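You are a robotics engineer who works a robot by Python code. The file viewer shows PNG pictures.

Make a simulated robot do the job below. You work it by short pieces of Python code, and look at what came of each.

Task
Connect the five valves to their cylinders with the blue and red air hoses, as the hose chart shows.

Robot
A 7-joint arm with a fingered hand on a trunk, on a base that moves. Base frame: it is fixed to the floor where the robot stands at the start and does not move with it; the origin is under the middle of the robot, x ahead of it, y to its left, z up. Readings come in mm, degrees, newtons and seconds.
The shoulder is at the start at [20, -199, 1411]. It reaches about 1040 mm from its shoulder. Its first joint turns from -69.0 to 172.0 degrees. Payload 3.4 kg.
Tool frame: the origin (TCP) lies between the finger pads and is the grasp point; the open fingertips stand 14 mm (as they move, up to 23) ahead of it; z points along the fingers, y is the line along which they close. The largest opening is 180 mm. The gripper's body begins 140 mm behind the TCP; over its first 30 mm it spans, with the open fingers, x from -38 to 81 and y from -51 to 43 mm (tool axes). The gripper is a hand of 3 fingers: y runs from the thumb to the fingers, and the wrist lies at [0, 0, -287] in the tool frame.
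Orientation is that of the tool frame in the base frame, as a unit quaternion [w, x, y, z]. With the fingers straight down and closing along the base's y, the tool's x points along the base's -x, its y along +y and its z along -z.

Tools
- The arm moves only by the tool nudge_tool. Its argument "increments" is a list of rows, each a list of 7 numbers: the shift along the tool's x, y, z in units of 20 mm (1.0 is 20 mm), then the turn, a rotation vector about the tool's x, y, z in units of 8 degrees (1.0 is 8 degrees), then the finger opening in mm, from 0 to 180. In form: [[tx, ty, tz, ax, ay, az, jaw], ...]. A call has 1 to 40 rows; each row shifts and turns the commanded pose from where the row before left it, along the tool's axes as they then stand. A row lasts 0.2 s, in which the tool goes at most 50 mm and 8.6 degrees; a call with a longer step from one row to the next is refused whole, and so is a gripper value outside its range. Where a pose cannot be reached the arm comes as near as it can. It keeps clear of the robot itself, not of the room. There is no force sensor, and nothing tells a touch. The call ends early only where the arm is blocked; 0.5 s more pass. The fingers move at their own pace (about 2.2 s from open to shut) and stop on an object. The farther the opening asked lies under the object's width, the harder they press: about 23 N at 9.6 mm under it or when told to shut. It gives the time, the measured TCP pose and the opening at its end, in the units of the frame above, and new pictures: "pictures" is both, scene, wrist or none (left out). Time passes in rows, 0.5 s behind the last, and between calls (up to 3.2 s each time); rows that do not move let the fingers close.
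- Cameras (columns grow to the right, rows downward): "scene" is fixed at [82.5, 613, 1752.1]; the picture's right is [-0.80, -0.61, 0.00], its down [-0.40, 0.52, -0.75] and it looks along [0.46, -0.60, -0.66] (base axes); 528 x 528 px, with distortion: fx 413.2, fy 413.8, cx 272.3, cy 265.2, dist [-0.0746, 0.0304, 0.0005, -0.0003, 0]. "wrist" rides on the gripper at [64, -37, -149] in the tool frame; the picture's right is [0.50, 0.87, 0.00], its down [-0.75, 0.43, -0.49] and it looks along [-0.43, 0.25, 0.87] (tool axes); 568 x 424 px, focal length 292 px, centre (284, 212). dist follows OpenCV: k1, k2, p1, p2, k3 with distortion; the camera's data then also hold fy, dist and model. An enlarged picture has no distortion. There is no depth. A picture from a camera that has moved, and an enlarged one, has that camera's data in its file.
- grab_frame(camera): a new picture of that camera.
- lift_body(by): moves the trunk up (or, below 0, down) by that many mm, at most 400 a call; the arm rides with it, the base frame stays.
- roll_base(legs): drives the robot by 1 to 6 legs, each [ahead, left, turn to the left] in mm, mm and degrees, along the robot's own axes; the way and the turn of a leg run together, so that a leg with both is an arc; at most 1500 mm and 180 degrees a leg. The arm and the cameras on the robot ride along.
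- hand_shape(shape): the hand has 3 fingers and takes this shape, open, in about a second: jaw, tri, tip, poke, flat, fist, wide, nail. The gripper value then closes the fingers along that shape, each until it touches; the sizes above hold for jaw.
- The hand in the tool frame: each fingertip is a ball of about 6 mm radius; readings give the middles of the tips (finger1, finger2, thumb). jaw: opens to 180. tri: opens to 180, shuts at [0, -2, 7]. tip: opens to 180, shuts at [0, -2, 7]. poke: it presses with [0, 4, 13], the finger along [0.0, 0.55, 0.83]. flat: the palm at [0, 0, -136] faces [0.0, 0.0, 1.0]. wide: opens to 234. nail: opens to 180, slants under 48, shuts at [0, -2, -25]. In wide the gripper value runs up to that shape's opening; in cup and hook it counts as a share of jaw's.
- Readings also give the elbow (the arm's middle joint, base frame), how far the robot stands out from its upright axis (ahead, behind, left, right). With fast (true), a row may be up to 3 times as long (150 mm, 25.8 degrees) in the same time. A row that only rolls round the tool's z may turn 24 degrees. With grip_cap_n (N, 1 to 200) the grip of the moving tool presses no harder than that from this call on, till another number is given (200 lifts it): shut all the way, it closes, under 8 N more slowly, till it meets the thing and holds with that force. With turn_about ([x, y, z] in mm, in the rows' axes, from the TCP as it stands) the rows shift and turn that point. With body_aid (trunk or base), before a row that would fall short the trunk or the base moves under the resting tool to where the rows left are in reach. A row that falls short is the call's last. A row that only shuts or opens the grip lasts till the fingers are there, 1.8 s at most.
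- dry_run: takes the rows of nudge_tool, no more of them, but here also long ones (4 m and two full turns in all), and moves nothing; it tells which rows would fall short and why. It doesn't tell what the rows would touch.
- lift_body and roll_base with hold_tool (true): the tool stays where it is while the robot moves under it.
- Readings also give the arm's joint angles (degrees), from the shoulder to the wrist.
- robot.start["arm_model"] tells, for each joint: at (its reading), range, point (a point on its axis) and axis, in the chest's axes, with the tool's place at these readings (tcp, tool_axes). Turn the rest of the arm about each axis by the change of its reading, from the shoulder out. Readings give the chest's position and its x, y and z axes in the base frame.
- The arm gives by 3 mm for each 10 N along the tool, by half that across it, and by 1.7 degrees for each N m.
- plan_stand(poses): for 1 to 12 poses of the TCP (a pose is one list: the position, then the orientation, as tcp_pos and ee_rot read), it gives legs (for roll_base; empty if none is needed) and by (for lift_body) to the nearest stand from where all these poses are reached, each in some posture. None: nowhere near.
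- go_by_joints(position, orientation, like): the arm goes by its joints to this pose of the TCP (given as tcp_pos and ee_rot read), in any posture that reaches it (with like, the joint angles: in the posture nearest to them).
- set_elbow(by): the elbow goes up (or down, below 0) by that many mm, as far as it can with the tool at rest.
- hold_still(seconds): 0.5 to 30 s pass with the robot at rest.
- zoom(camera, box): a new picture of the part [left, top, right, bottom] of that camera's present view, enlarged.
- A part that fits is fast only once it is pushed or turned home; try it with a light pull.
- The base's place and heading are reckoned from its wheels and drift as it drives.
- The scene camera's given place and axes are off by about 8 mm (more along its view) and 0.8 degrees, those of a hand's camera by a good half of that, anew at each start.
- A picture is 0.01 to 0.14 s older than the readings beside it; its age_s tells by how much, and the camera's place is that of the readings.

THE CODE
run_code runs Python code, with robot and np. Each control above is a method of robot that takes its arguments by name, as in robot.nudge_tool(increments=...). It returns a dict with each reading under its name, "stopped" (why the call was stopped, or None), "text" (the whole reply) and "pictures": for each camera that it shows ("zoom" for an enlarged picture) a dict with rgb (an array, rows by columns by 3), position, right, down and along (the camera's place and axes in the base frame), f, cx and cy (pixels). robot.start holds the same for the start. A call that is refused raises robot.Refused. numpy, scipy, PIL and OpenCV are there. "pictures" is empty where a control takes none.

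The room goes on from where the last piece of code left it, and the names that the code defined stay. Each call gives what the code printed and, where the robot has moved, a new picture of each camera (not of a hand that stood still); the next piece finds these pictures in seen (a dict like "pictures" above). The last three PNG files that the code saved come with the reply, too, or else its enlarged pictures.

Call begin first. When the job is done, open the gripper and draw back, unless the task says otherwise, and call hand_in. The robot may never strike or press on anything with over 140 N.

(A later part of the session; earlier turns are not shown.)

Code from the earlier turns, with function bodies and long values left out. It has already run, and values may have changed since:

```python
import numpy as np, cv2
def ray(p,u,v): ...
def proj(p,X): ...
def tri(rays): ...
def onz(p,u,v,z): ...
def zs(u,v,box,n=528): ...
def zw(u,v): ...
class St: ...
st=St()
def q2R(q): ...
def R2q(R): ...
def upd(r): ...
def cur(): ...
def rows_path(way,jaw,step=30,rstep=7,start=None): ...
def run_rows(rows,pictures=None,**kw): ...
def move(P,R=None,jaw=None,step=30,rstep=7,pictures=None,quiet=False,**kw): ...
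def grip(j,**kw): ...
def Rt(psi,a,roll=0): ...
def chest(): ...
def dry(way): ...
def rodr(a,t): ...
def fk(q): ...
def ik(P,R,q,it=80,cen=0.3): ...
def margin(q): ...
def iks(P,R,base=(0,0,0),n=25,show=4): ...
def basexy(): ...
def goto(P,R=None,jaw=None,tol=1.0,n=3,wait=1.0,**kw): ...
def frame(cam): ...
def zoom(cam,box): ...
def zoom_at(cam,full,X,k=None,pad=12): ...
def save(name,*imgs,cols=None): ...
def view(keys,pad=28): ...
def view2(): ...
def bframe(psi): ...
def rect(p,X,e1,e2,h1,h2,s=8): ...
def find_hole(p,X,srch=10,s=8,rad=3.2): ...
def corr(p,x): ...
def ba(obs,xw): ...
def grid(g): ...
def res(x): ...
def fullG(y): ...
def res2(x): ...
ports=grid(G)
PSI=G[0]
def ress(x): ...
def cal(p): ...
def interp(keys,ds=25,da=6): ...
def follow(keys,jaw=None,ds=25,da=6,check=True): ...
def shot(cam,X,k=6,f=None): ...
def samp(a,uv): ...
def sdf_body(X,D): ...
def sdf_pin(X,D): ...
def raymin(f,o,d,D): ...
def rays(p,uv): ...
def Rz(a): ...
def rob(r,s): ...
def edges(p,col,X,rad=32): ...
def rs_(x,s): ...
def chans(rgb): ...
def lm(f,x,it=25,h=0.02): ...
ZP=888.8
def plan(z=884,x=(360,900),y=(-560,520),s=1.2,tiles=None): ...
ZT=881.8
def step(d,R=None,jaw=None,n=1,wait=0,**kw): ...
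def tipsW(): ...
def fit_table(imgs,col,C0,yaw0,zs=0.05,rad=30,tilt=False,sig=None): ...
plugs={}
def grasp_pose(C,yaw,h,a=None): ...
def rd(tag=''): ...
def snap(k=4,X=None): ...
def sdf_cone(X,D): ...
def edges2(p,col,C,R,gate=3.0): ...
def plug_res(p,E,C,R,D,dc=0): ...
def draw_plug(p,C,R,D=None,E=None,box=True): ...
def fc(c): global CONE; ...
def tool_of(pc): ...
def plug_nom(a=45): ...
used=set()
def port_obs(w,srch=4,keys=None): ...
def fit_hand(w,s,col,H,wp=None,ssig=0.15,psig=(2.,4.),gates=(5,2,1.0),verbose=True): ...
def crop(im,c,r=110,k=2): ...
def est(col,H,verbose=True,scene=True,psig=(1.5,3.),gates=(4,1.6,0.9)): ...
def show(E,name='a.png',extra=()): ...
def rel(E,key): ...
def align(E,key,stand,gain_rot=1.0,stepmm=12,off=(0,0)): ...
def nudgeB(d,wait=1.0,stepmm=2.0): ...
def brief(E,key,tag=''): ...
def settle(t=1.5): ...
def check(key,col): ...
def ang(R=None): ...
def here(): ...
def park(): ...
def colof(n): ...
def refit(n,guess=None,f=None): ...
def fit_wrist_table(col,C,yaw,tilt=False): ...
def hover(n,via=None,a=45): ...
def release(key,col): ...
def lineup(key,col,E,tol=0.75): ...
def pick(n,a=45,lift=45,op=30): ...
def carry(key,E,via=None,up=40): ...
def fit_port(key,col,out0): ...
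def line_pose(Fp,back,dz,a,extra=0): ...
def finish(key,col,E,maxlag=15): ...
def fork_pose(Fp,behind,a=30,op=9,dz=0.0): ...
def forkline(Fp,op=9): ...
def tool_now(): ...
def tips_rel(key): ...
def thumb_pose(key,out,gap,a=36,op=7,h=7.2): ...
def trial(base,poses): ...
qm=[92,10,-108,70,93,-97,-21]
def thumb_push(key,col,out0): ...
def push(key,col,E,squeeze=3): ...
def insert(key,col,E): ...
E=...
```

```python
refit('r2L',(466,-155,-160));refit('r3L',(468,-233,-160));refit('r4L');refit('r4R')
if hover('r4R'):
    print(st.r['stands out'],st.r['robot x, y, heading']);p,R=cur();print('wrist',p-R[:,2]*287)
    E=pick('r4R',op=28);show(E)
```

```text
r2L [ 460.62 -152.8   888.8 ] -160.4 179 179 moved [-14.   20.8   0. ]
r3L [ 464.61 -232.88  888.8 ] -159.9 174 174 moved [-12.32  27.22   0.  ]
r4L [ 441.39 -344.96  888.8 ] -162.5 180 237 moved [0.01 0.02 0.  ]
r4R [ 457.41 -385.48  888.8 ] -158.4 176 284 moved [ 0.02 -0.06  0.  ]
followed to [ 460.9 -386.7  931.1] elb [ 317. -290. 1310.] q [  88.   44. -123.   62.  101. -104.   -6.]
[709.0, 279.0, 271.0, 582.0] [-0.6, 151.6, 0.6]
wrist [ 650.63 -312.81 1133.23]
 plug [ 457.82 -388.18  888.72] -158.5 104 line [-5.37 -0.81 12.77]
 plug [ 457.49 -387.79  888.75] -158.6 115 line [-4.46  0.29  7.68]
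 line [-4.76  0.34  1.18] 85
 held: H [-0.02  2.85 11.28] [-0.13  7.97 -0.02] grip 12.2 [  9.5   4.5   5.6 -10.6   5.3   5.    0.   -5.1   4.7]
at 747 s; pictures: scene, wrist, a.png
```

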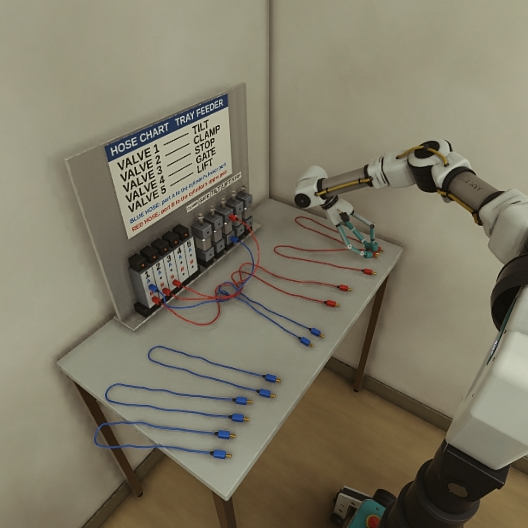

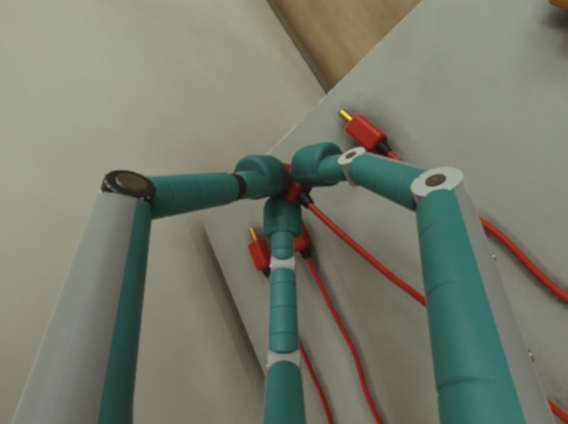

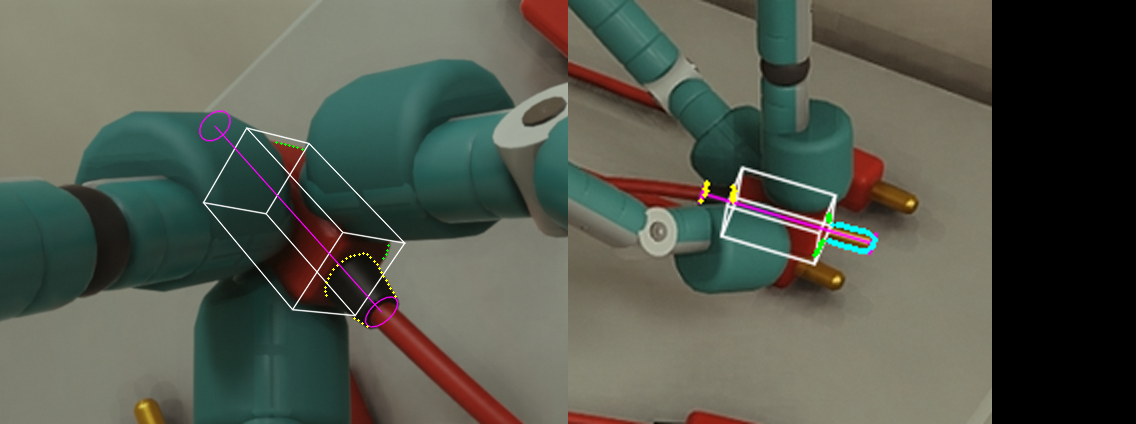

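```python
if carry('B4',E):
    okk,E=insert('B4','red',E);print(okk)
```

```text
followed to [764.4  58.3 982.9] elb [ 357. -232. 1311.] q [  87.   33. -124.   98.   13.  -52.  -72.]
far tip [-40.73   3.02  27.64] ang [ 0.64 -0.9 ] | H [-0.77  3.5  13.  ] [-0.1   9.64  0.5 ] | tool [-74.88   1.92  38.55] sd 0.48 np 5 grip 11.3
25mm tip [-23.98  -1.3    0.3 ] ang [-0.21  0.31] | H [-0.61  3.43 12.93] [0.1  9.65 0.18] | tool [-58.35  -1.73  10.4 ] sd 0.50 np 4 grip 12.4
7mm tip [-6.33  0.44 -0.63] ang [-0.15 -0.41] | H [-0.62  3.56 13.06] [-0.12  9.96  0.28] | tool [-40.65  -0.01  10.03] sd 0.43 np 3 grip 13.0
  line [-3.8  -1.01  0.52] [-0.15 -0.97] sd 0.44
  line [-2.11 -0.51  0.42] [-0.37 -0.16] sd 0.52
  cmd/tool/tip: enter 4/2.4/2.0 g13, p 8/5.2/4.4 g12, p 12/8.2/6.8 g12, p 16/9.6/7.7 g12, p 18/11.2/8.5 g13, p 20/14.7/12.2 g13, p 23/15.6/12.7 g13, home 24/15.8/12.8 g13, pull 10/12.4/12.5 g12
check B4 out by -0.05 +-0.17 [ 0.02 -0.01 -2.56 -0.64  0.2 ] [86, 0, 24]
True
at 786 s; pictures: scene, wrist, a.png
```

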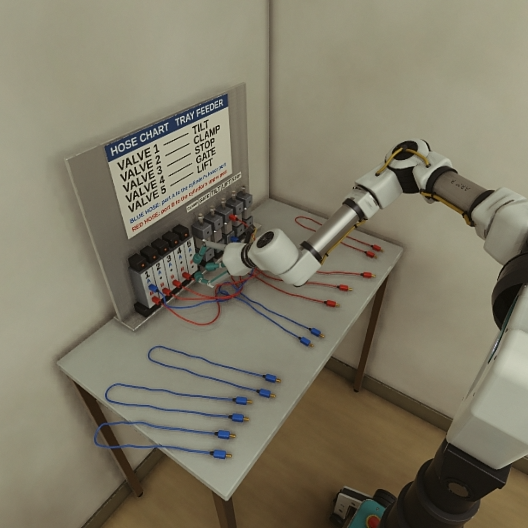

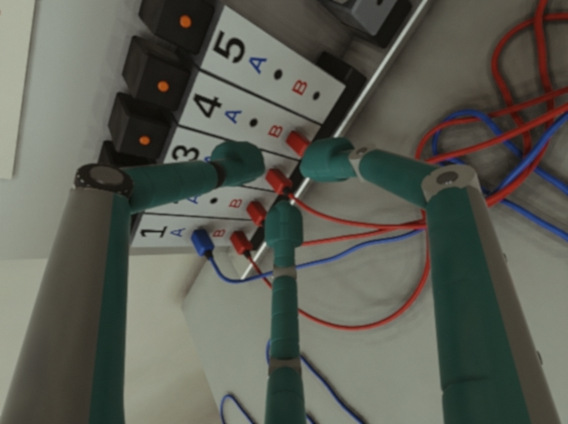

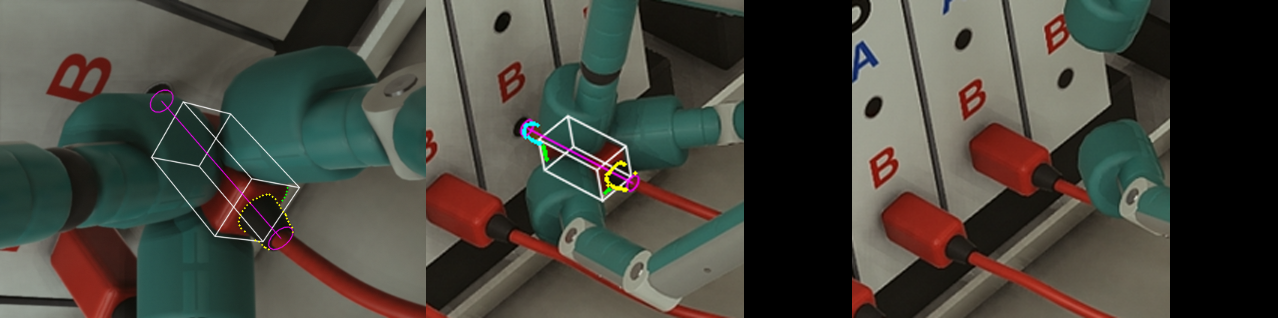

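```python
park()
save('a.png',plan(s=1.2,y=(-540,100),x=(380,830)))
def side_pose(C,yaw,a,dz=0,side=1):
    R=Rt(yaw+90*side,a);X=np.array([C[0],C[1],ZP+0.8+16*np.cos(np.radians(a))+dz]);return X-R@np.array([0,-4.1,7.]),R
refit('r5L');refit('r5R')
for n in ('r5L','r5R'):
    P,R=side_pose(plugs[n]['C'],plugs[n]['yaw'],80);q,e,pts=ik(P-basexy(),R,qm,it=60,cen=0.1);print(n,np.round(q),e,np.round(pts[3:6]+basexy()))
```

```text
followed to [ 721.6   38.2 1220.9] elb [ 306. -288. 1436.] q [ 112.   44. -116.  120.   40.  -63.  -88.]
r5L [ 475.57 -427.99  888.8 ] -181.1 159 203 moved [-0.02  0.01 -0.  ]
r5R [ 474.91 -472.07  888.8 ] -181.2 156 200 moved [-0.06  0.1   0.  ]
r5L [ 72.  77. -94.  99.  73. -74. -63.] 7.869509404615927e-13 [[ 130. -416. 1297.]
 [ 239. -404. 1254.]
 [ 477. -373. 1181.]]
r5R [ 72.  78. -93.  93.  75. -73. -69.] 9.548045889639459e-13 [[ 127. -417. 1298.]
 [ 237. -419. 1255.]
 [ 476. -417. 1181.]]
at 789 s; pictures: scene, wrist, a.png
```

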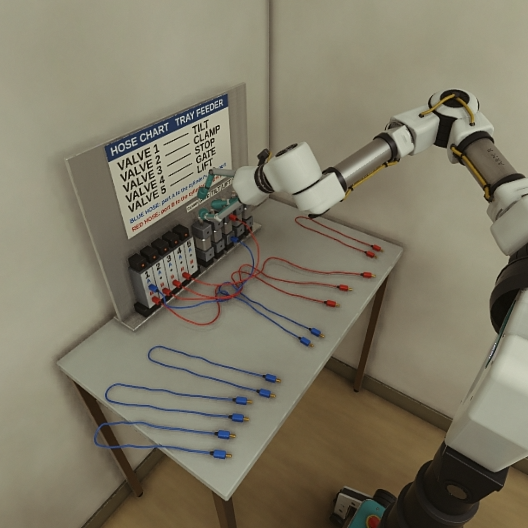

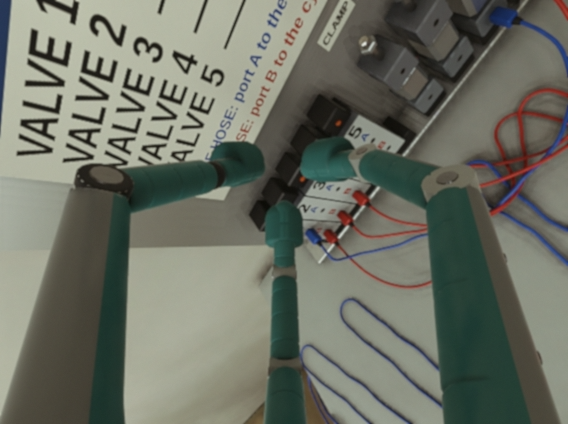

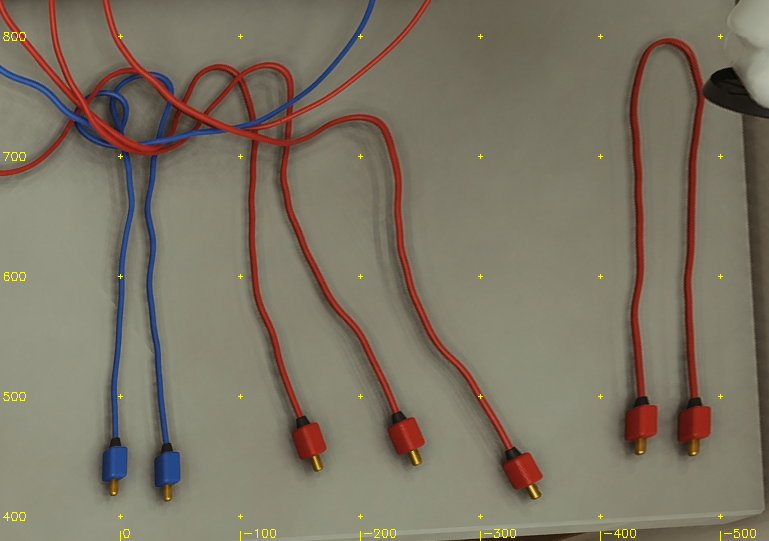

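```python
def yright(): return st.r['robot x, y, heading'][1]-st.r['stands out'][3]
def follow_w(keys,jaw=None,lim=-528):
    if jaw is not None: st.jaw=jaw
    way=interp(keys,20,5);rows=rows_path(way,st.jaw,step=45,rstep=8.4)
    k=max(1,int(np.ceil(len(way)/38)));t=robot.dry_run(increments=rows_path(way[k-1::k]+[way[-1]],st.jaw,step=400,rstep=90))['text']
    if 'every row is in reach' not in t: print('DRY:',t);return False
    i=0;worst=0
    while i<len(rows):
        n=1 if yright()<lim+25 else 3 if yright()<lim+80 else 5
        r=run_rows(rows[i:i+n]);i+=n;worst=min(worst,yright())
        if r.get('stopped') or yright()<lim: print('halt at',cur()[0],yright(),st.r['elbow']);return False
    print('followed to',cur()[0],'elb',np.round(r['elbow']),'q',np.round(r['joint angles']),'rightmost',worst);return True
def side_grip(n,a,side=1,fol=follow):
    col=colof(n);F=plugs[n]
    P,R=side_pose(F['C'],F['yaw'],a,24,side);run_rows(rows_path([(P,R)],38,step=10,rstep=3));st.jaw=38;settle(1.0)
    for dz in (10,0.5):
        F=fit_wrist_table(col,F['C'],F['yaw']);Pt,Rt_=tool_of(F['w']);print(' plug',F['C'],'%.1f'%F['yaw'],F['inl'],Rt_.T@(F['C']-Pt))
        if F['inl']<40: save('a.png',draw_plug(F['w'],F['C'],F['R'],E=F['E']));raise Exception('poor fit')
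        P,R=side_pose(F['C'],F['yaw'],a,dz,side);run_rows(rows_path([(P,R)],38,step=4,rstep=2,start=(Pt,Rt_)));settle(0.8)
    for j in (28,22,18): grip(j);settle(0.5);rd(j)
    return F
F=plugs['r5L'];P,R=side_pose(F['C'],F['yaw'],80,50)
if follow_w([here(),[640,-60,1110,-40,62],[560,-250,1030,-85,72],[*P,F['yaw']+90,80]],jaw=38):
    F=side_grip('r5L',80);print(yright());save('a.png',*snap())
```

```text
followed to [ 472.8 -419.   948.5] elb [ 122. -419. 1337.] q [  99.   80. -117.  105.   77.  -77.  -61.] rightmost -502.4
 plug [ 476.3  -430.94  888.64] -181.3 131 [-0.79 -3.95 33.54]
 plug [ 476.43 -431.84  888.45] -181.1 169 [ 1.61 -0.86 19.7 ]
28 tcp [ 474.5 -428.   899.2] grip 27.3 tips [ 17.9   9.7   8.1 -17.9  10.1   6.7   0.3 -19.7   6.4]
22 tcp [ 474.5 -428.   899.5] grip 21.8 tips [ 13.2   6.5   5.5 -13.3   7.8   5.6   0.3 -16.1   7.7]
18 tcp [ 474.3 -426.4  901.7] grip 20.0 tips [ 10.    6.    5.8 -10.9   7.1   5.7  -0.7 -14.6   6. ]
-497.4
at 811 s; pictures: scene, wrist, a.png
```

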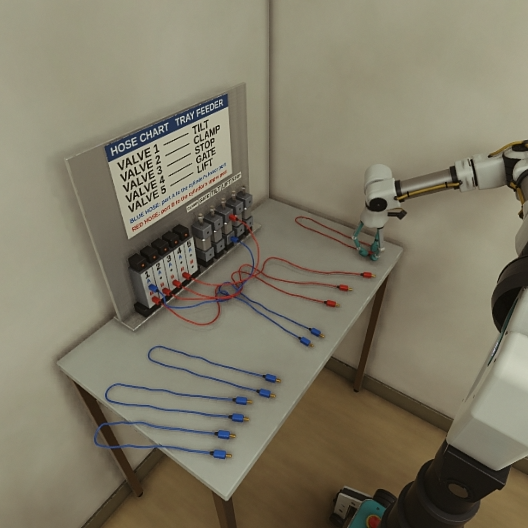

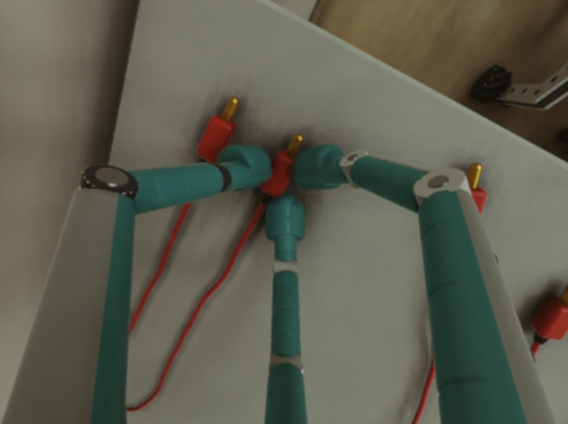

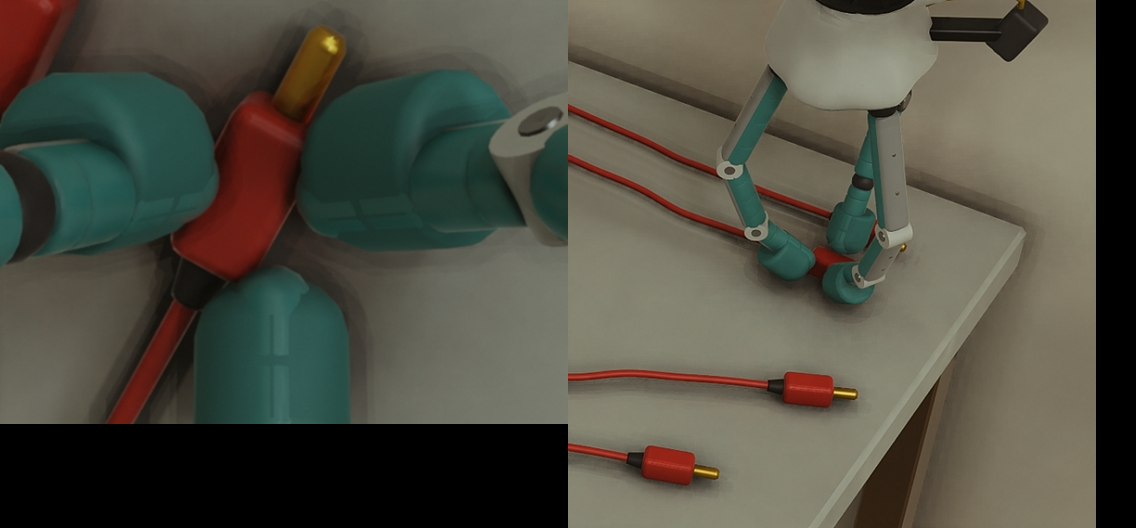

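```python
def side_place(F,C1,yaw1,a,side=1,fol=None,lift=7):
    fol=fol or follow_w
    p,R=cur();psi0=F['yaw']+90*side
    P1,R1=side_pose(C1,yaw1,a,0.8,side)
    step([0,0,lift],n=2)
    fol([[*(p+[0,0,lift]),psi0,a],[*(P1+[0,0,lift]),yaw1+90*side,a]]);settle(0.7)
    run_rows(rows_path([(P1,R1)],st.jaw,step=3));settle(0.6)
    grip(36);step([0,0,45],n=4);settle(0.6)
side_place(F,(468,-380),-147,80)
refit('r5R') if False else None
F=plugs['r5R'];P,R=side_pose(F['C'],F['yaw'],80,45)
if follow_w([here(),[*P,F['yaw']+90,80]],jaw=38):
    F=side_grip('r5R',80);print(yright())
    side_place(F,(458,-432),-147,80)
    follow_w([here(),[540,-300,1040,-80,72]]);settle(0.5)
    save('a.png',plan(s=1.2,y=(-540,-100),x=(380,830)))
```

```text
followed to [ 464.  -374.7  906.6] elb [ 107. -422. 1327.] q [  93.   82. -118.  113.   69.  -67.  -86.] rightmost -507.4
halt at [ 474.6 -468.6  944.8] -536.4 [120.8, -417.8, 1336.5]
at 826 s; pictures: scene, wrist
```

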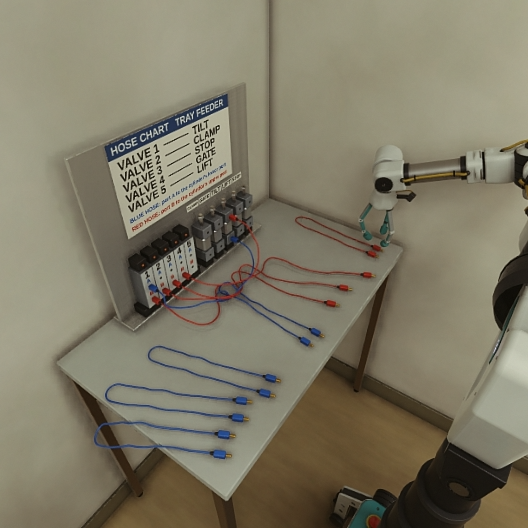

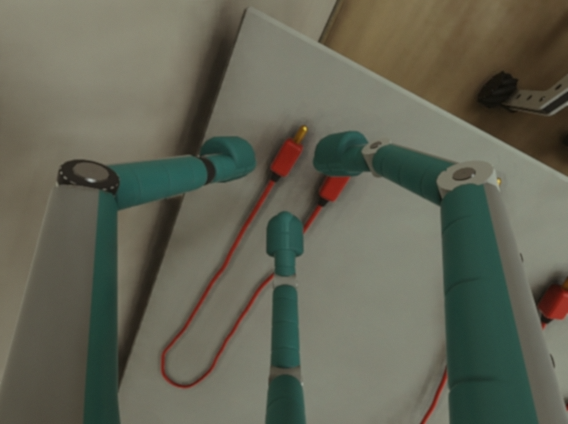

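```python
follow_w([here(),[490,-400,1000,-91,75]],lim=-545);settle(0.8)
w=shot('wrist',np.array([476,-440,ZP]),2.2)
for n in ('r5L','r5R'):
    F=fit_table([w],'red',plugs[n]['C'],plugs[n]['yaw'],rad=27);print(n,F['C'],F['yaw'],F['inl'],F['n'])
save('a.png',w,shot('scene',np.array([476,-420,ZP]),6))
```

```text
followed to [ 488.9 -400.2  999.1] elb [ 138. -412. 1342.] q [  95.   78. -107.  108.   74.  -86.  -56.] rightmost -521.3
r5L [ 474.36 -434.31  888.8 ] -177.5804605254987 206 206
r5R [ 476.19 -473.96  888.8 ] -181.32152550139318 231 231
at 830 s; pictures: scene, wrist, a.png
```

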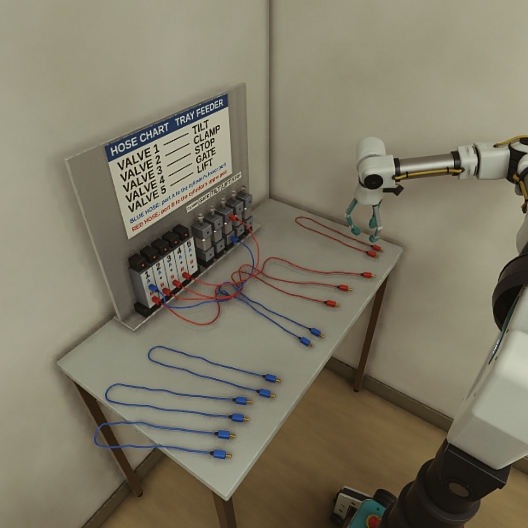

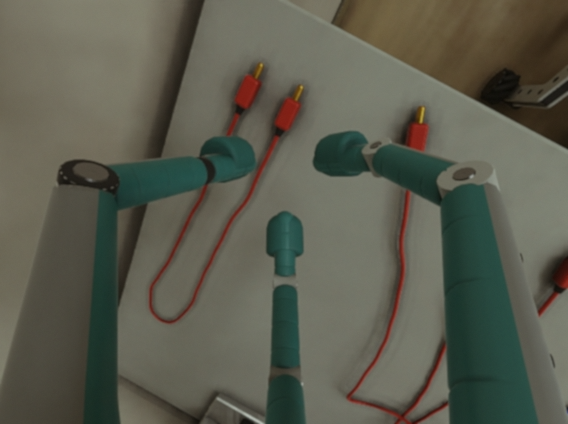

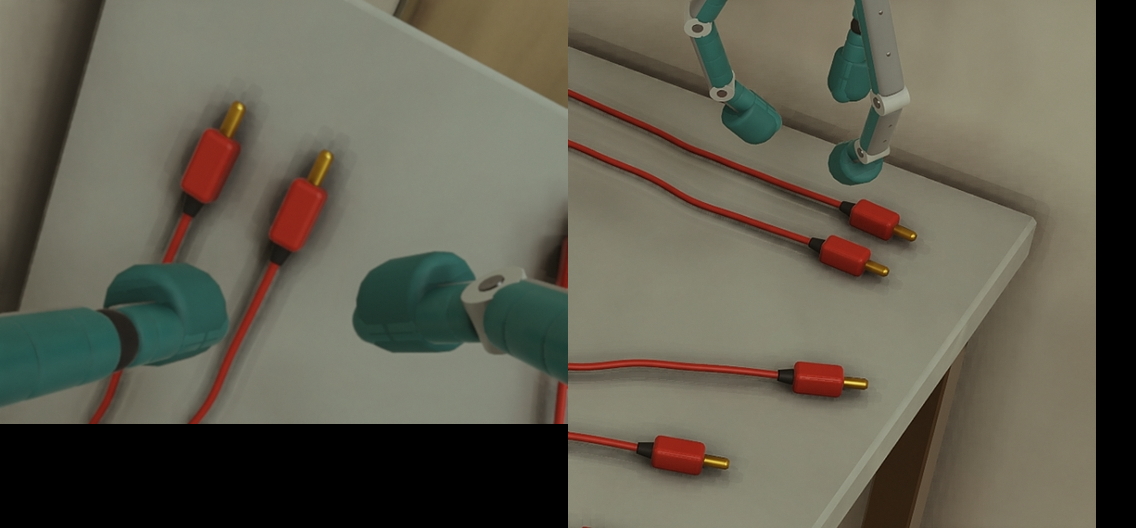

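```python
def side_pose(C,yaw,a,dz=0,side=1):
    R=Rt(yaw+90*side,a);X=np.array([C[0],C[1],ZT+6.6+13.5*np.cos(np.radians(a))+dz]);return X-R@np.array([0,-4.1,7.]),R
def side_grip(n,a,side=1):
    col=colof(n);F=plugs[n]
    P,R=side_pose(F['C'],F['yaw'],a,24,side);run_rows(rows_path([(P,R)],36,step=10,rstep=3));st.jaw=36;settle(1.0)
    for dz in (10,1.0,0):
        F=fit_wrist_table(col,F['C'],F['yaw']);Pt,Rt_=tool_of(F['w']);print(' plug',F['C'],'%.1f'%F['yaw'],F['inl'],Rt_.T@(F['C']-Pt))
        if F['inl']<40: save('a.png',draw_plug(F['w'],F['C'],F['R'],E=F['E']));raise Exception('poor fit')
        P,R=side_pose(F['C'],F['yaw'],a,dz,side);run_rows(rows_path([(P,R)],st.jaw,step=4,rstep=2,start=(Pt,Rt_)));settle(0.8)
        if dz==1.0: grip(28)
    for j in (22,18): grip(j);settle(0.5)
    rd('closed');print('  tip heights',tipsW()[:,2]-ZT)
    return F
def side_place(F,C1,yaw1,a,side=1,fol=None,lift=2.5,lim=-545):
    p,R=cur();psi0=F['yaw']+90*side
    P1,R1=side_pose(C1,yaw1,a,0.3,side)
    step([0,0,lift]);keys=[[*(p+[0,0,lift]),psi0,a],[*(P1+[0,0,lift]),yaw1+90*side,a]]
    run_rows(rows_path(interp(keys,8,3),st.jaw));settle(0.7);rd('moved')
    run_rows(rows_path([(P1,R1)],st.jaw,step=3));settle(0.6)
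    grip(34);step([0,0,45],n=4);settle(0.6)
plugs['r5L'].update(C=np.array([474.4,-433.5,ZP]),yaw=-177.6)
F=plugs['r5L'];P,R=side_pose(F['C'],F['yaw'],86,45)
if follow_w([here(),[*P,F['yaw']+90,86]],jaw=36,lim=-545):
    F=side_grip('r5L',86)
    side_place(F,(468,-378),-147,86)
    F=fit_wrist_table('red',[468,-378,ZP],-150);print(F['C'],F['yaw'],F['inl']);save('a.png',shot('wrist',np.array([470,-420,ZP]),2))
```

```text
followed to [ 475.3 -430.7  941.1] elb [ 118. -418. 1332.] q [  90.   80. -107.   99.   83.  -74.  -72.] rightmost -507.4
 plug [ 473.6  -435.16  888.71] -177.5 127 [ 0.45 -6.72 31.11]
 plug [ 472.54 -435.42  888.52] -177.3 152 [ 0.02 -4.52 19.65]
 plug [ 472.94 -437.07  888.67] -177.8 114 [ 0.17 -6.04  7.16]
closed tcp [ 473.1 -434.2  896.4] grip 18.1 tips [  9.2   7.1   5.4  -9.2   8.7   5.5   0.1 -16.6   7.8]
  tip heights [8.72 8.48 8.01]
moved tcp [ 466.1 -372.9  897.7] grip 18.1 tips [ 11.7   7.9   7.  -12.9   7.8   7.2  -0.3 -16.5   7.7]
[ 468.66 -379.69  888.62] -165.3074968011745 182
at 853 s; pictures: scene, wrist, a.png
```

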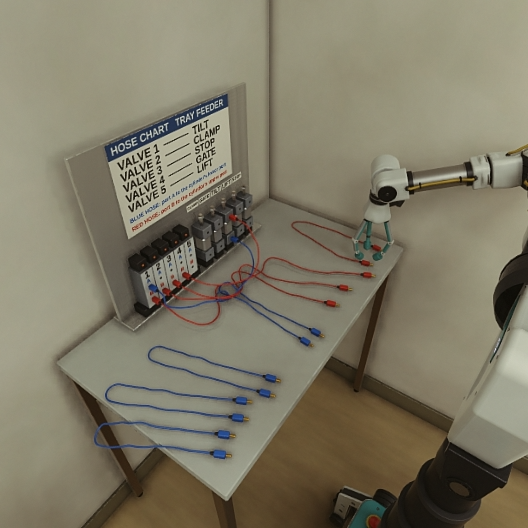

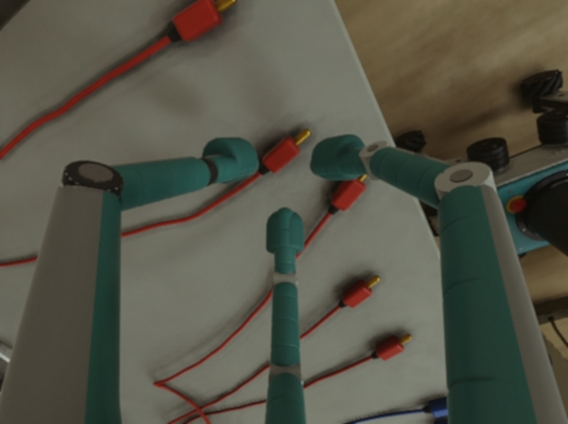

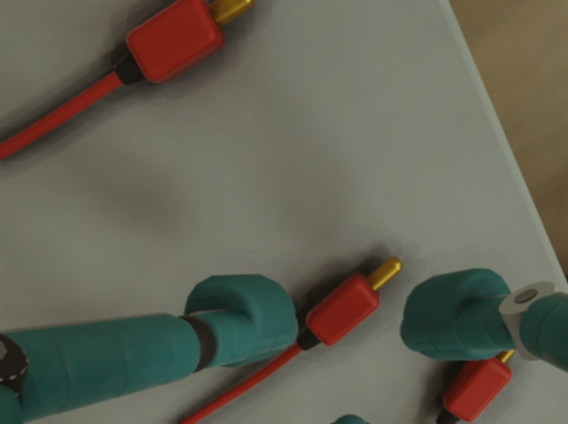

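```python
plugs['r5L'].update(C=F['C'],yaw=F['yaw'])
F=plugs['r5R'];P,R=side_pose(F['C'],F['yaw'],81,45)
if follow_w([here(),[*P,F['yaw']+90,81]],jaw=36,lim=-545):
    F=side_grip('r5R',81);print(yright())
    side_place(F,(468,-428),-135,81)
    F=fit_wrist_table('red',[468,-429,ZP],-155);print(F['C'],F['yaw'],F['inl']);plugs['r5R'].update(C=F['C'],yaw=F['yaw'])
    follow_w([here(),[540,-300,1040,-80,72]],lim=-545);settle(0.5)
    save('a.png',shot('wrist',np.array([480,-400,ZP]),2))
```

```text
followed to [ 475.1 -464.9  946.7] elb [ 119. -419. 1331.] q [  86.   81. -103.   97.   78.  -75.  -69.] rightmost -535.4
 plug [ 475.9  -475.18  888.73] -181.2 149 [ 0.9  -2.99 31.95]
 plug [ 475.53 -475.07  888.4 ] -181.1 153 [ 0.12 -2.77 17.39]
 plug [ 476.26 -477.45  888.71] -181.1 98 [-1.16 -3.51 11.86]
closed tcp [ 475.  -473.3  894.6] grip 16.8 tips [ 11.    8.4   6.8  -9.8   8.    7.4  -0.7 -16.9   8.4]
  tip heights [4.77 4.2  7.2 ]
-538.4
moved tcp [ 464.2 -424.3  900. ] grip 17.7 tips [ 11.3   8.7   7.1 -11.    8.    7.7   0.5 -16.6   7.8]
[ 467.81 -431.61  888.64] -149.63021104730484 175
followed to [ 540.7 -298.8 1039.6] elb [ 202. -387. 1338.] q [ 90.  67. -96. 112.  73. -95. -55.] rightmost -505.4
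at 881 s; pictures: scene, wrist, a.png
```

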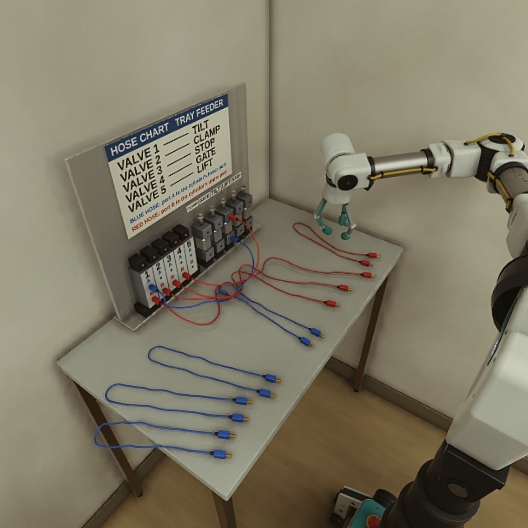

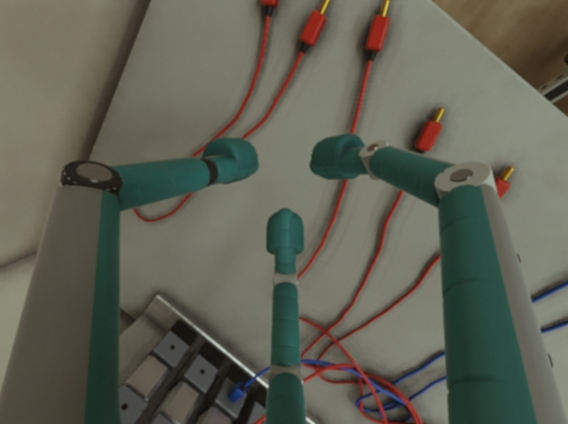

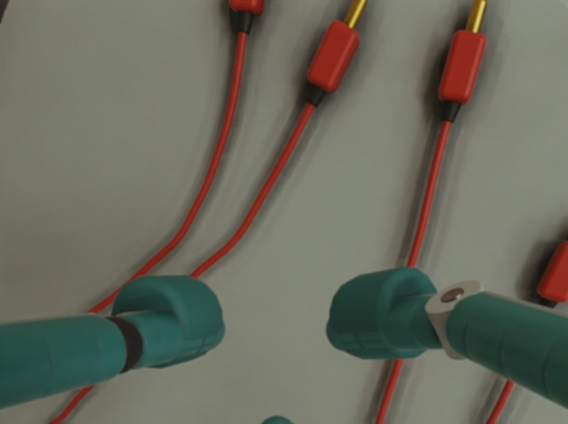

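```python
F=plugs['r5R'];P,R=grasp_pose(F['C'],F['yaw'],40)
if follow_w([here(),[490,-390,1010,-125,58],[*P,F['yaw'],45]],jaw=26):
    settle(1);E=pick('r5R',op=26);show(E);print(yright())
```

```text
followed to [ 471.6 -430.3  930.8] elb [ 292. -307. 1258.] q [  74.   48.  -96.   60.   76. -112.  -17.] rightmost -472.4
 plug [ 469.06 -430.92  888.78] -149.5 97 line [-4.56 -0.9  15.31]
 plug [ 468.66 -429.71  888.77] -149.6 105 line [-3.99 -0.39  6.1 ]
 line [-6.04 -0.11  1.48] 83
 held: H [ 0.65  1.35 13.27] [-0.65  5.48 -2.62] grip 10.8 [11.2  3.5  6.8 -9.8  5.   6.8 -0.8 -6.1  4.8]
-464.4
at 904 s; pictures: scene, wrist, a.png
```

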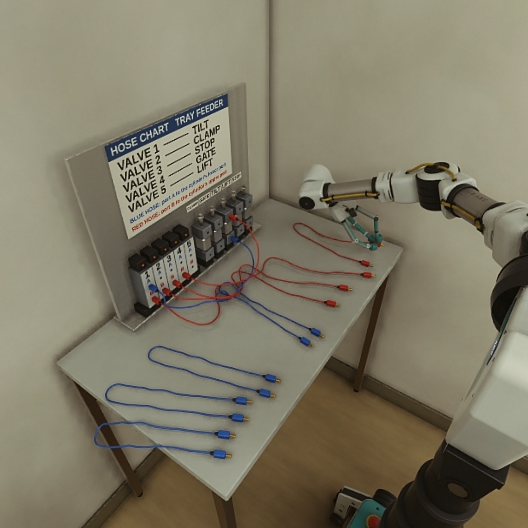

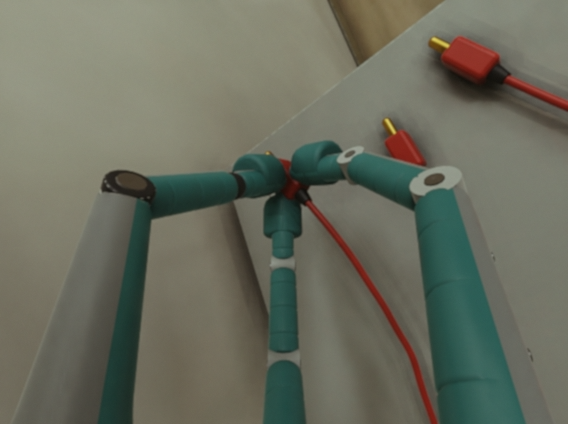

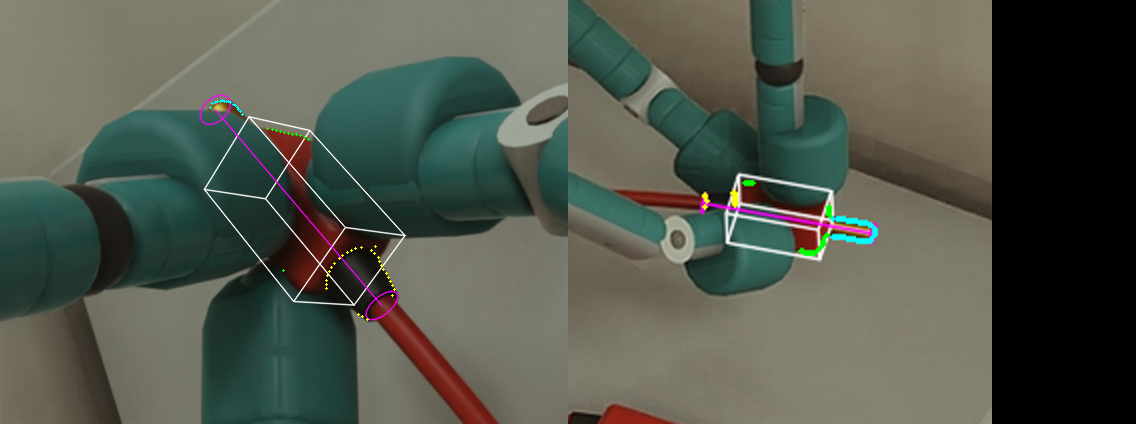

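```python
if carry('B5',E):
    okk,E=insert('B5','red',E);print(okk)
```

```text
followed to [768.7  14.6 987.3] elb [ 334. -266. 1298.] q [  83.   40. -118.   98.   11.  -49.  -76.]
far tip [-37.78  -2.51  32.11] ang [-2.01  2.3 ] | H [-0.32  2.3  15.08] [-1.73  6.57 -1.9 ] | tool [-74.31  -2.01  41.83] sd 0.43 np 3 grip 10.8
25mm tip [-23.96   2.9   -0.35] ang [0.05 0.13] | H [-0.45  2.25 15.1 ] [-1.98  6.64 -1.71] | tool [-60.15   2.08  10.71] sd 0.42 np 2 grip 10.8
7mm tip [-7.61 -1.33 -0.87] ang [-0.24 -0.65] | H [-0.16  2.29 14.65] [-2.6   7.4  -2.05] | tool [-43.43  -1.74  10.3 ] sd 0.41 np 1 grip 10.8
  line [-1.92  0.46  0.82] [ 0.08 -0.17] sd 0.44
  line [-2.08  0.97  0.03] [-0.04 -0.41] sd 0.41
  line [-4.07 -0.46 -0.15] [-0.41 -0.37] sd 0.41
  cmd/tool/tip: enter 4/3.6/2.6 g11, p 8/7.2/6.3 g11, p 12/9.2/7.1 g11, p 16/10.9/8.1 g10, p 18/12.1/8.7 g11, p 20/16.1/12.8 g9, home 22/16.5/12.9 g9, pull 11/14.6/12.8 g8
check B5 out by -0.01 +-0.17 [ 0.03 -0.02 -2.23 -0.38  0.12] [71, 0, 29]
True
at 942 s; pictures: scene, wrist, a.png
```

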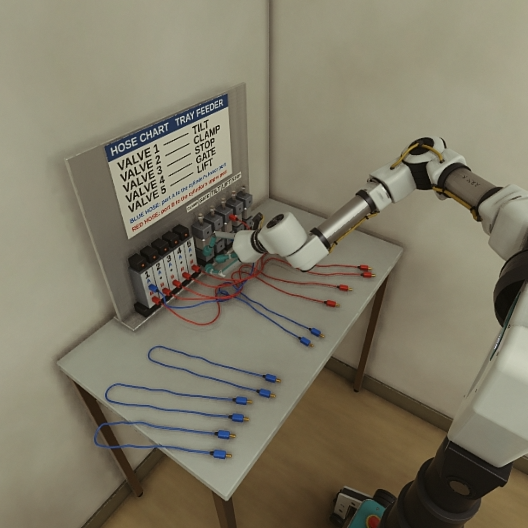

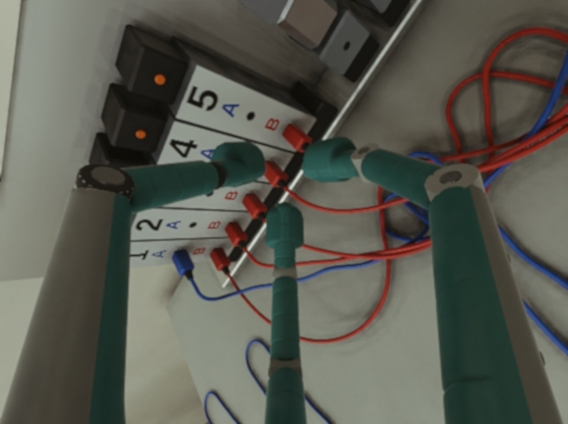

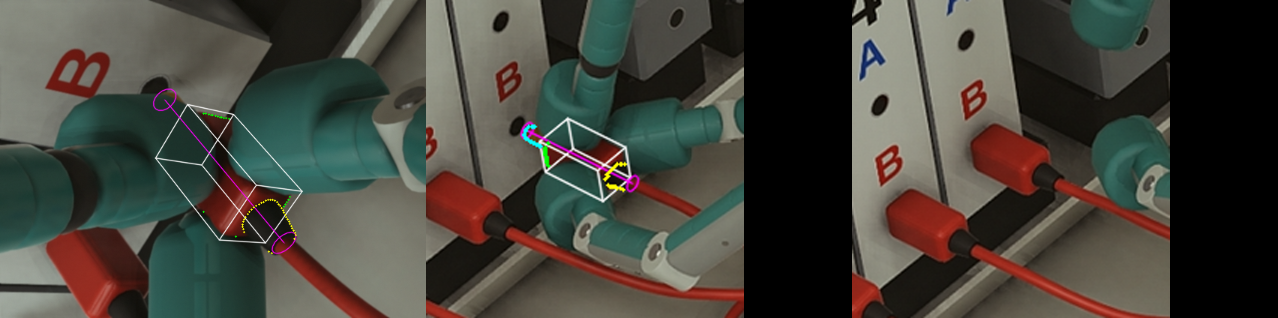

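```python
park()
save('a.png',plan(s=1.25,y=(-500,520)))
```

```text
followed to [ 719.3   39.7 1219.7] elb [ 310. -292. 1422.] q [ 107.   44. -113.  120.   38.  -65.  -89.]
at 945 s; pictures: scene, wrist, a.png
```

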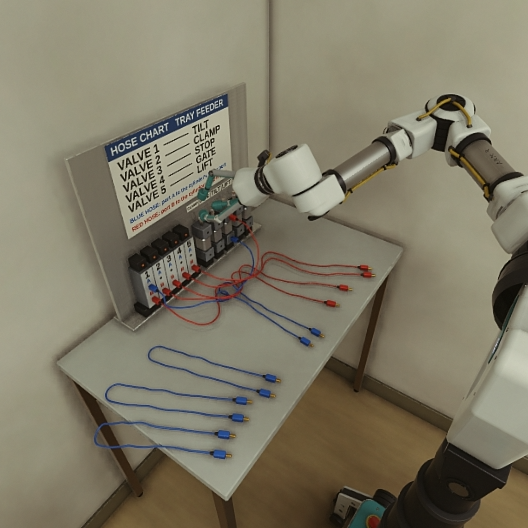

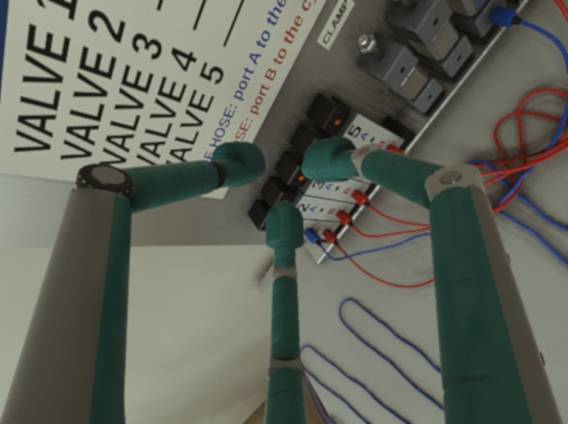

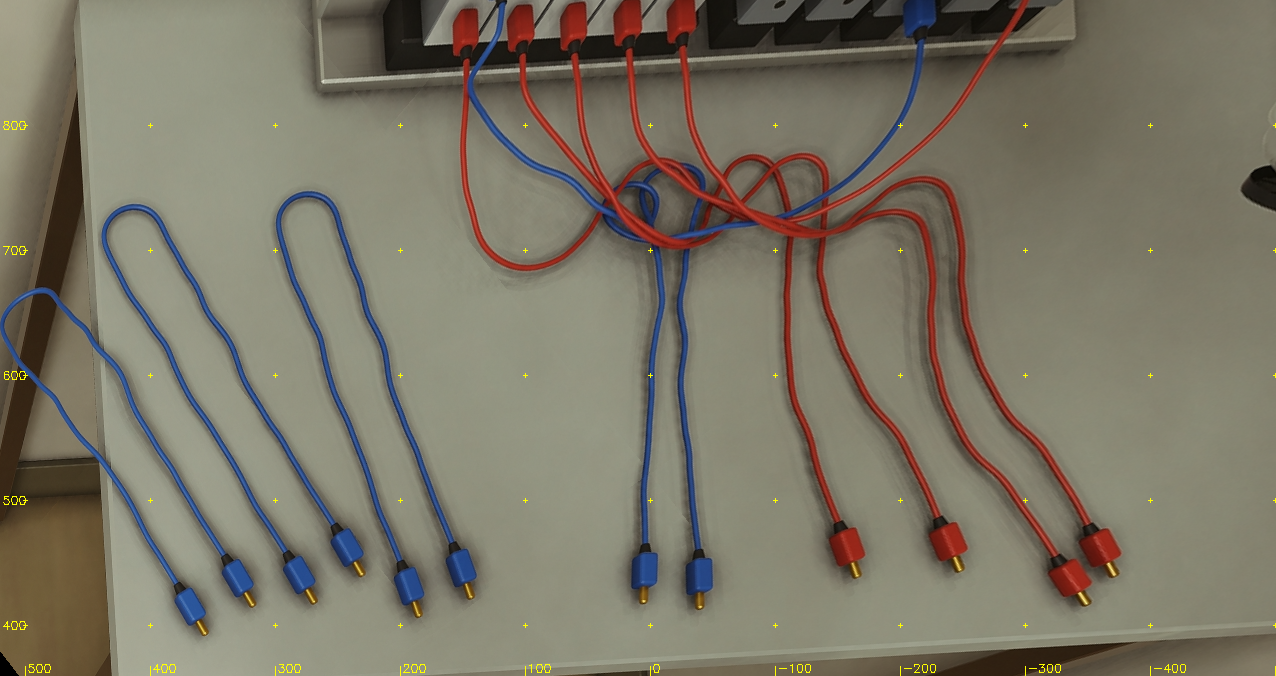

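```python
refit('r4L',(437,-332,-150));refit('r5L',(462,-357,-152));refit('b5R');refit('b5L')
if hover('b5R'):
    E=pick('b5R',op=28)
    if carry('A4',E,via=[[560,-30,1000,-90,55],[680,30,1030,-25,45]],up=30):
        E=est('blue',E['H'],False,psig=(2,4),gates=(5,2,1));brief(E,'A4','far')
        save('a.png',E['ims'][0],shot('scene',np.array([650,-30,900.]),3))
```

```text
r4L [ 436.08 -330.23  888.8 ] -146.6 169 295 moved [-5.31 14.73  0.  ]
r5L [ 459.76 -354.13  888.8 ] -152.2 173 234 moved [-8.9  25.56  0.19]
b5R [437.04 -35.34 888.8 ] -178.7 192 192 moved [5.31 0.16 0.  ]
b5L [441.7    8.15 888.8 ] -181.8 189 197 moved [ 7.89 -0.19 -0.  ]
followed to [443.1 -34.4 928.1] elb [ 370. -204. 1309.] q [  88.   29. -112.   78.  125.  -98.   43.]
 plug [437.2  -37.11 888.7 ] -178.3 107 line [-6.    0.   16.32]
 plug [437.1  -36.3  888.69] -178.3 112 line [-4.51 -0.19  7.41]
 line [-4.08  0.93  1.86] 70
 held: H [-0.02  3.18 10.19] [0.44 7.11 0.26] grip 13.2 [  9.6   5.1   6.  -10.6   4.2   6.3  -0.2  -3.7   4.1]
followed to [ 766.5   55.3 1018.1] elb [ 358. -239. 1338.] q [  96.   34. -127.  103.   19.  -53.  -72.]
far tip [-40.3    0.15  16.82] ang [-0.01 -0.57] | H [-0.63  4.22 12.47] [-0.55  9.19  0.06] | tool [-73.59  -0.49  27.87] sd 0.48 np 3 grip 12.2
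at 979 s; pictures: scene, wrist, a.png
```

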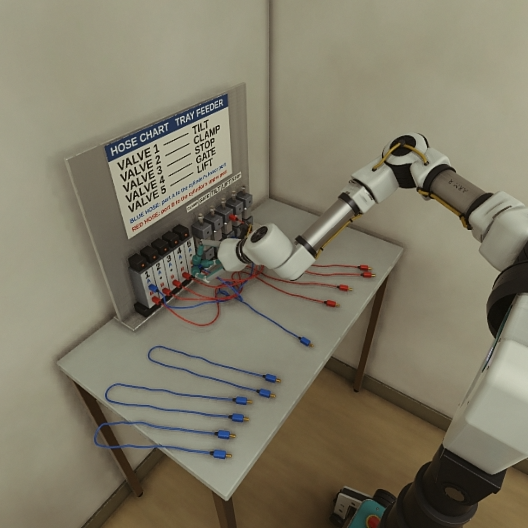

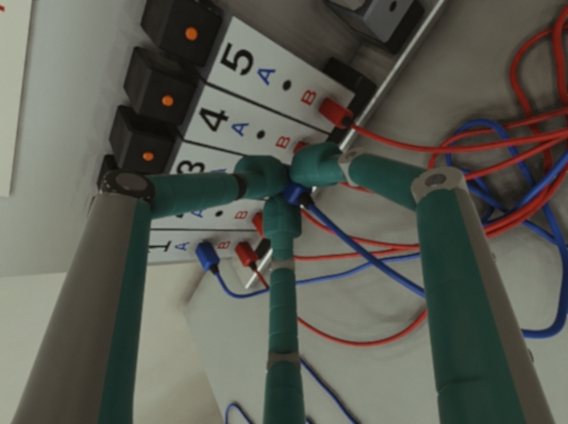

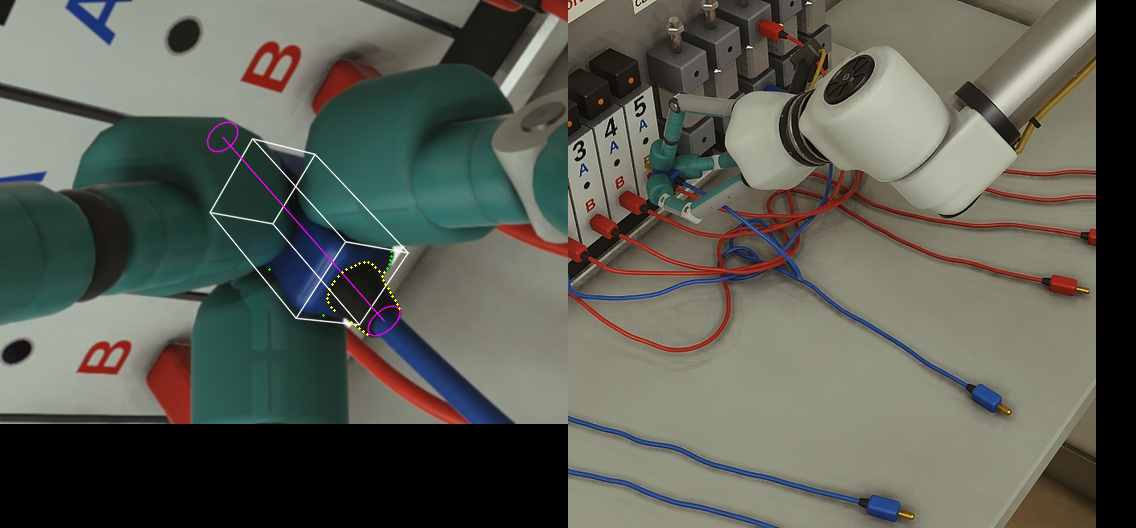

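```python
okk,E=insert('A4','blue',E);print(okk)
```

```text
far tip [-40.13  -0.06  16.46] ang [-0.33 -0.8 ] | H [-0.57  4.33 12.77] [-1.91  9.42 -0.15] | tool [-73.59  -0.51  27.88] sd 0.47 np 3 grip 12.2
25mm tip [-24.77   1.06  -0.56] ang [0.07 0.11] | H [-0.59  4.28 12.63] [-1.71  9.7   0.13] | tool [-58.38   0.43  10.17] sd 0.46 np 3 grip 12.2
7mm tip [-7.25 -0.13  0.09] ang [-0.07  0.48] | H [-0.73  4.23 12.45] [-1.08  9.37 -0.01] | tool [-40.74  -0.82  10.5 ] sd 0.49 np 2 grip 13.2
  line [-3.23 -1.08 -0.49] [ 0.06 -0.21] sd 0.49
  line [-2.35 -0.   -0.33] [ 0.13 -0.57] sd 0.50
  cmd/tool/tip: enter 4/2.7/2.5 g12, p 8/6.5/5.7 g12, p 12/8.4/7.0 g12, p 16/10.2/8.3 g12, p 18/14.1/12.2 g12, p 20/15.1/13.0 g12, home 22/15.5/13.0 g12, pull 10/13.0/13.0 g11
check A4 out by -0.01 +-0.16 [ 0.08 -0.06 -3.02 -0.45  0.11] [110, 0, 39]
True
at 1006 s; pictures: scene, wrist, a.png
```

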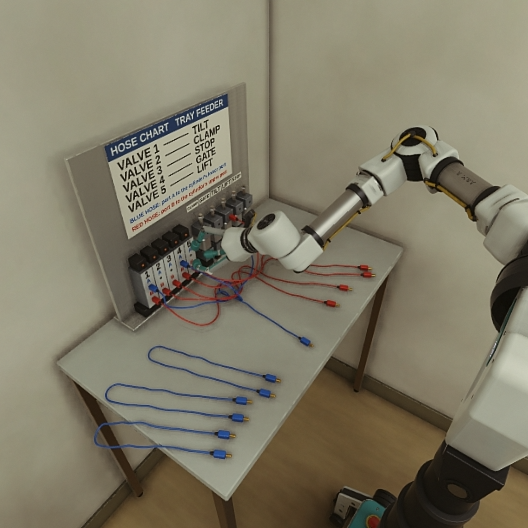

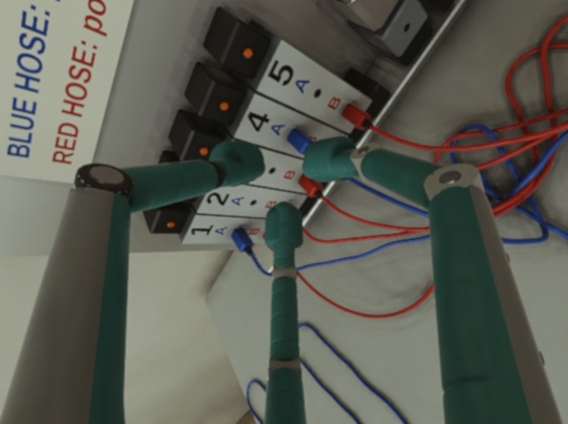

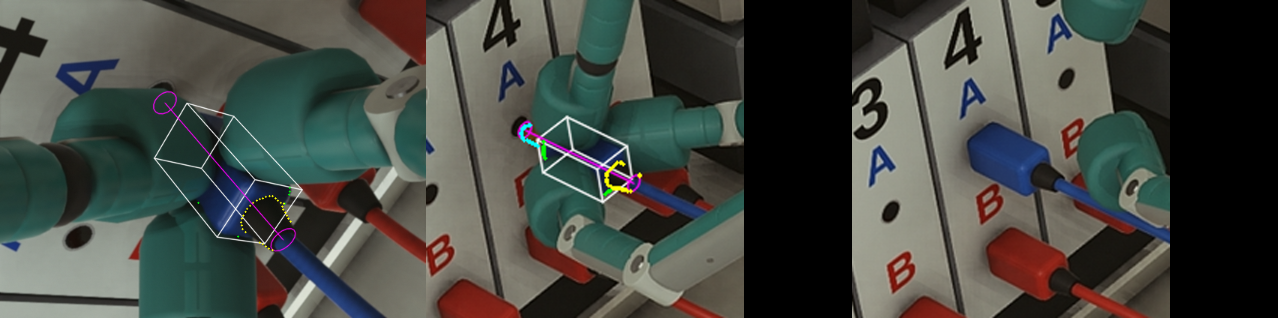

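```python
refit('b5L')
if hover('b5L'):
    E=pick('b5L')
    if carry('L2',E,via=[[570,-20,1000,-90,55],[690,-80,1020,-25,45]],up=40):
        E=est('blue',E['H'],False,psig=(2,4),gates=(5,2,1));brief(E,'L2','far')
        save('a.png',E['ims'][0],shot('scene',np.array([750,-80,930.]),4))
```

```text
b5L [441.63   8.16 888.8 ] -182.2 189 189 moved [-0.07  0.02 -0.  ]
followed to [446.4   5.9 931.9] elb [ 380. -184. 1312.] q [  86.   26. -110.   76.  126.  -97.   48.]
 plug [441.89   6.51 888.77] -181.8 124 line [-5.81 -0.75 15.85]
 plug [441.02   6.12 888.79] -181.9 131 line [-5.59 -0.7   6.39]
 line [-4.68 -0.15  1.4 ] 82
 held: H [ 1.1   2.2  11.08] [ 2.26 10.33 -1.16] grip 12.3 [10.1  5.8  5.9 -9.   4.8  6.1 -1.1 -4.6  4.2]
followed to [ 776.3 -111.4  978.1] elb [ 287. -326. 1306.] q [  86.   51. -122.   95.    8.  -36.  -78.]
far tip [-37.48   2.43  29.48] ang [-2.03 -3.95] | H [ 0.33  2.19 13.68] [ 2.1  12.98 -2.27] | tool [-72.94   3.68  41.05] sd 0.28 np 2 grip 11.4
at 1040 s; pictures: scene, wrist, a.png
```

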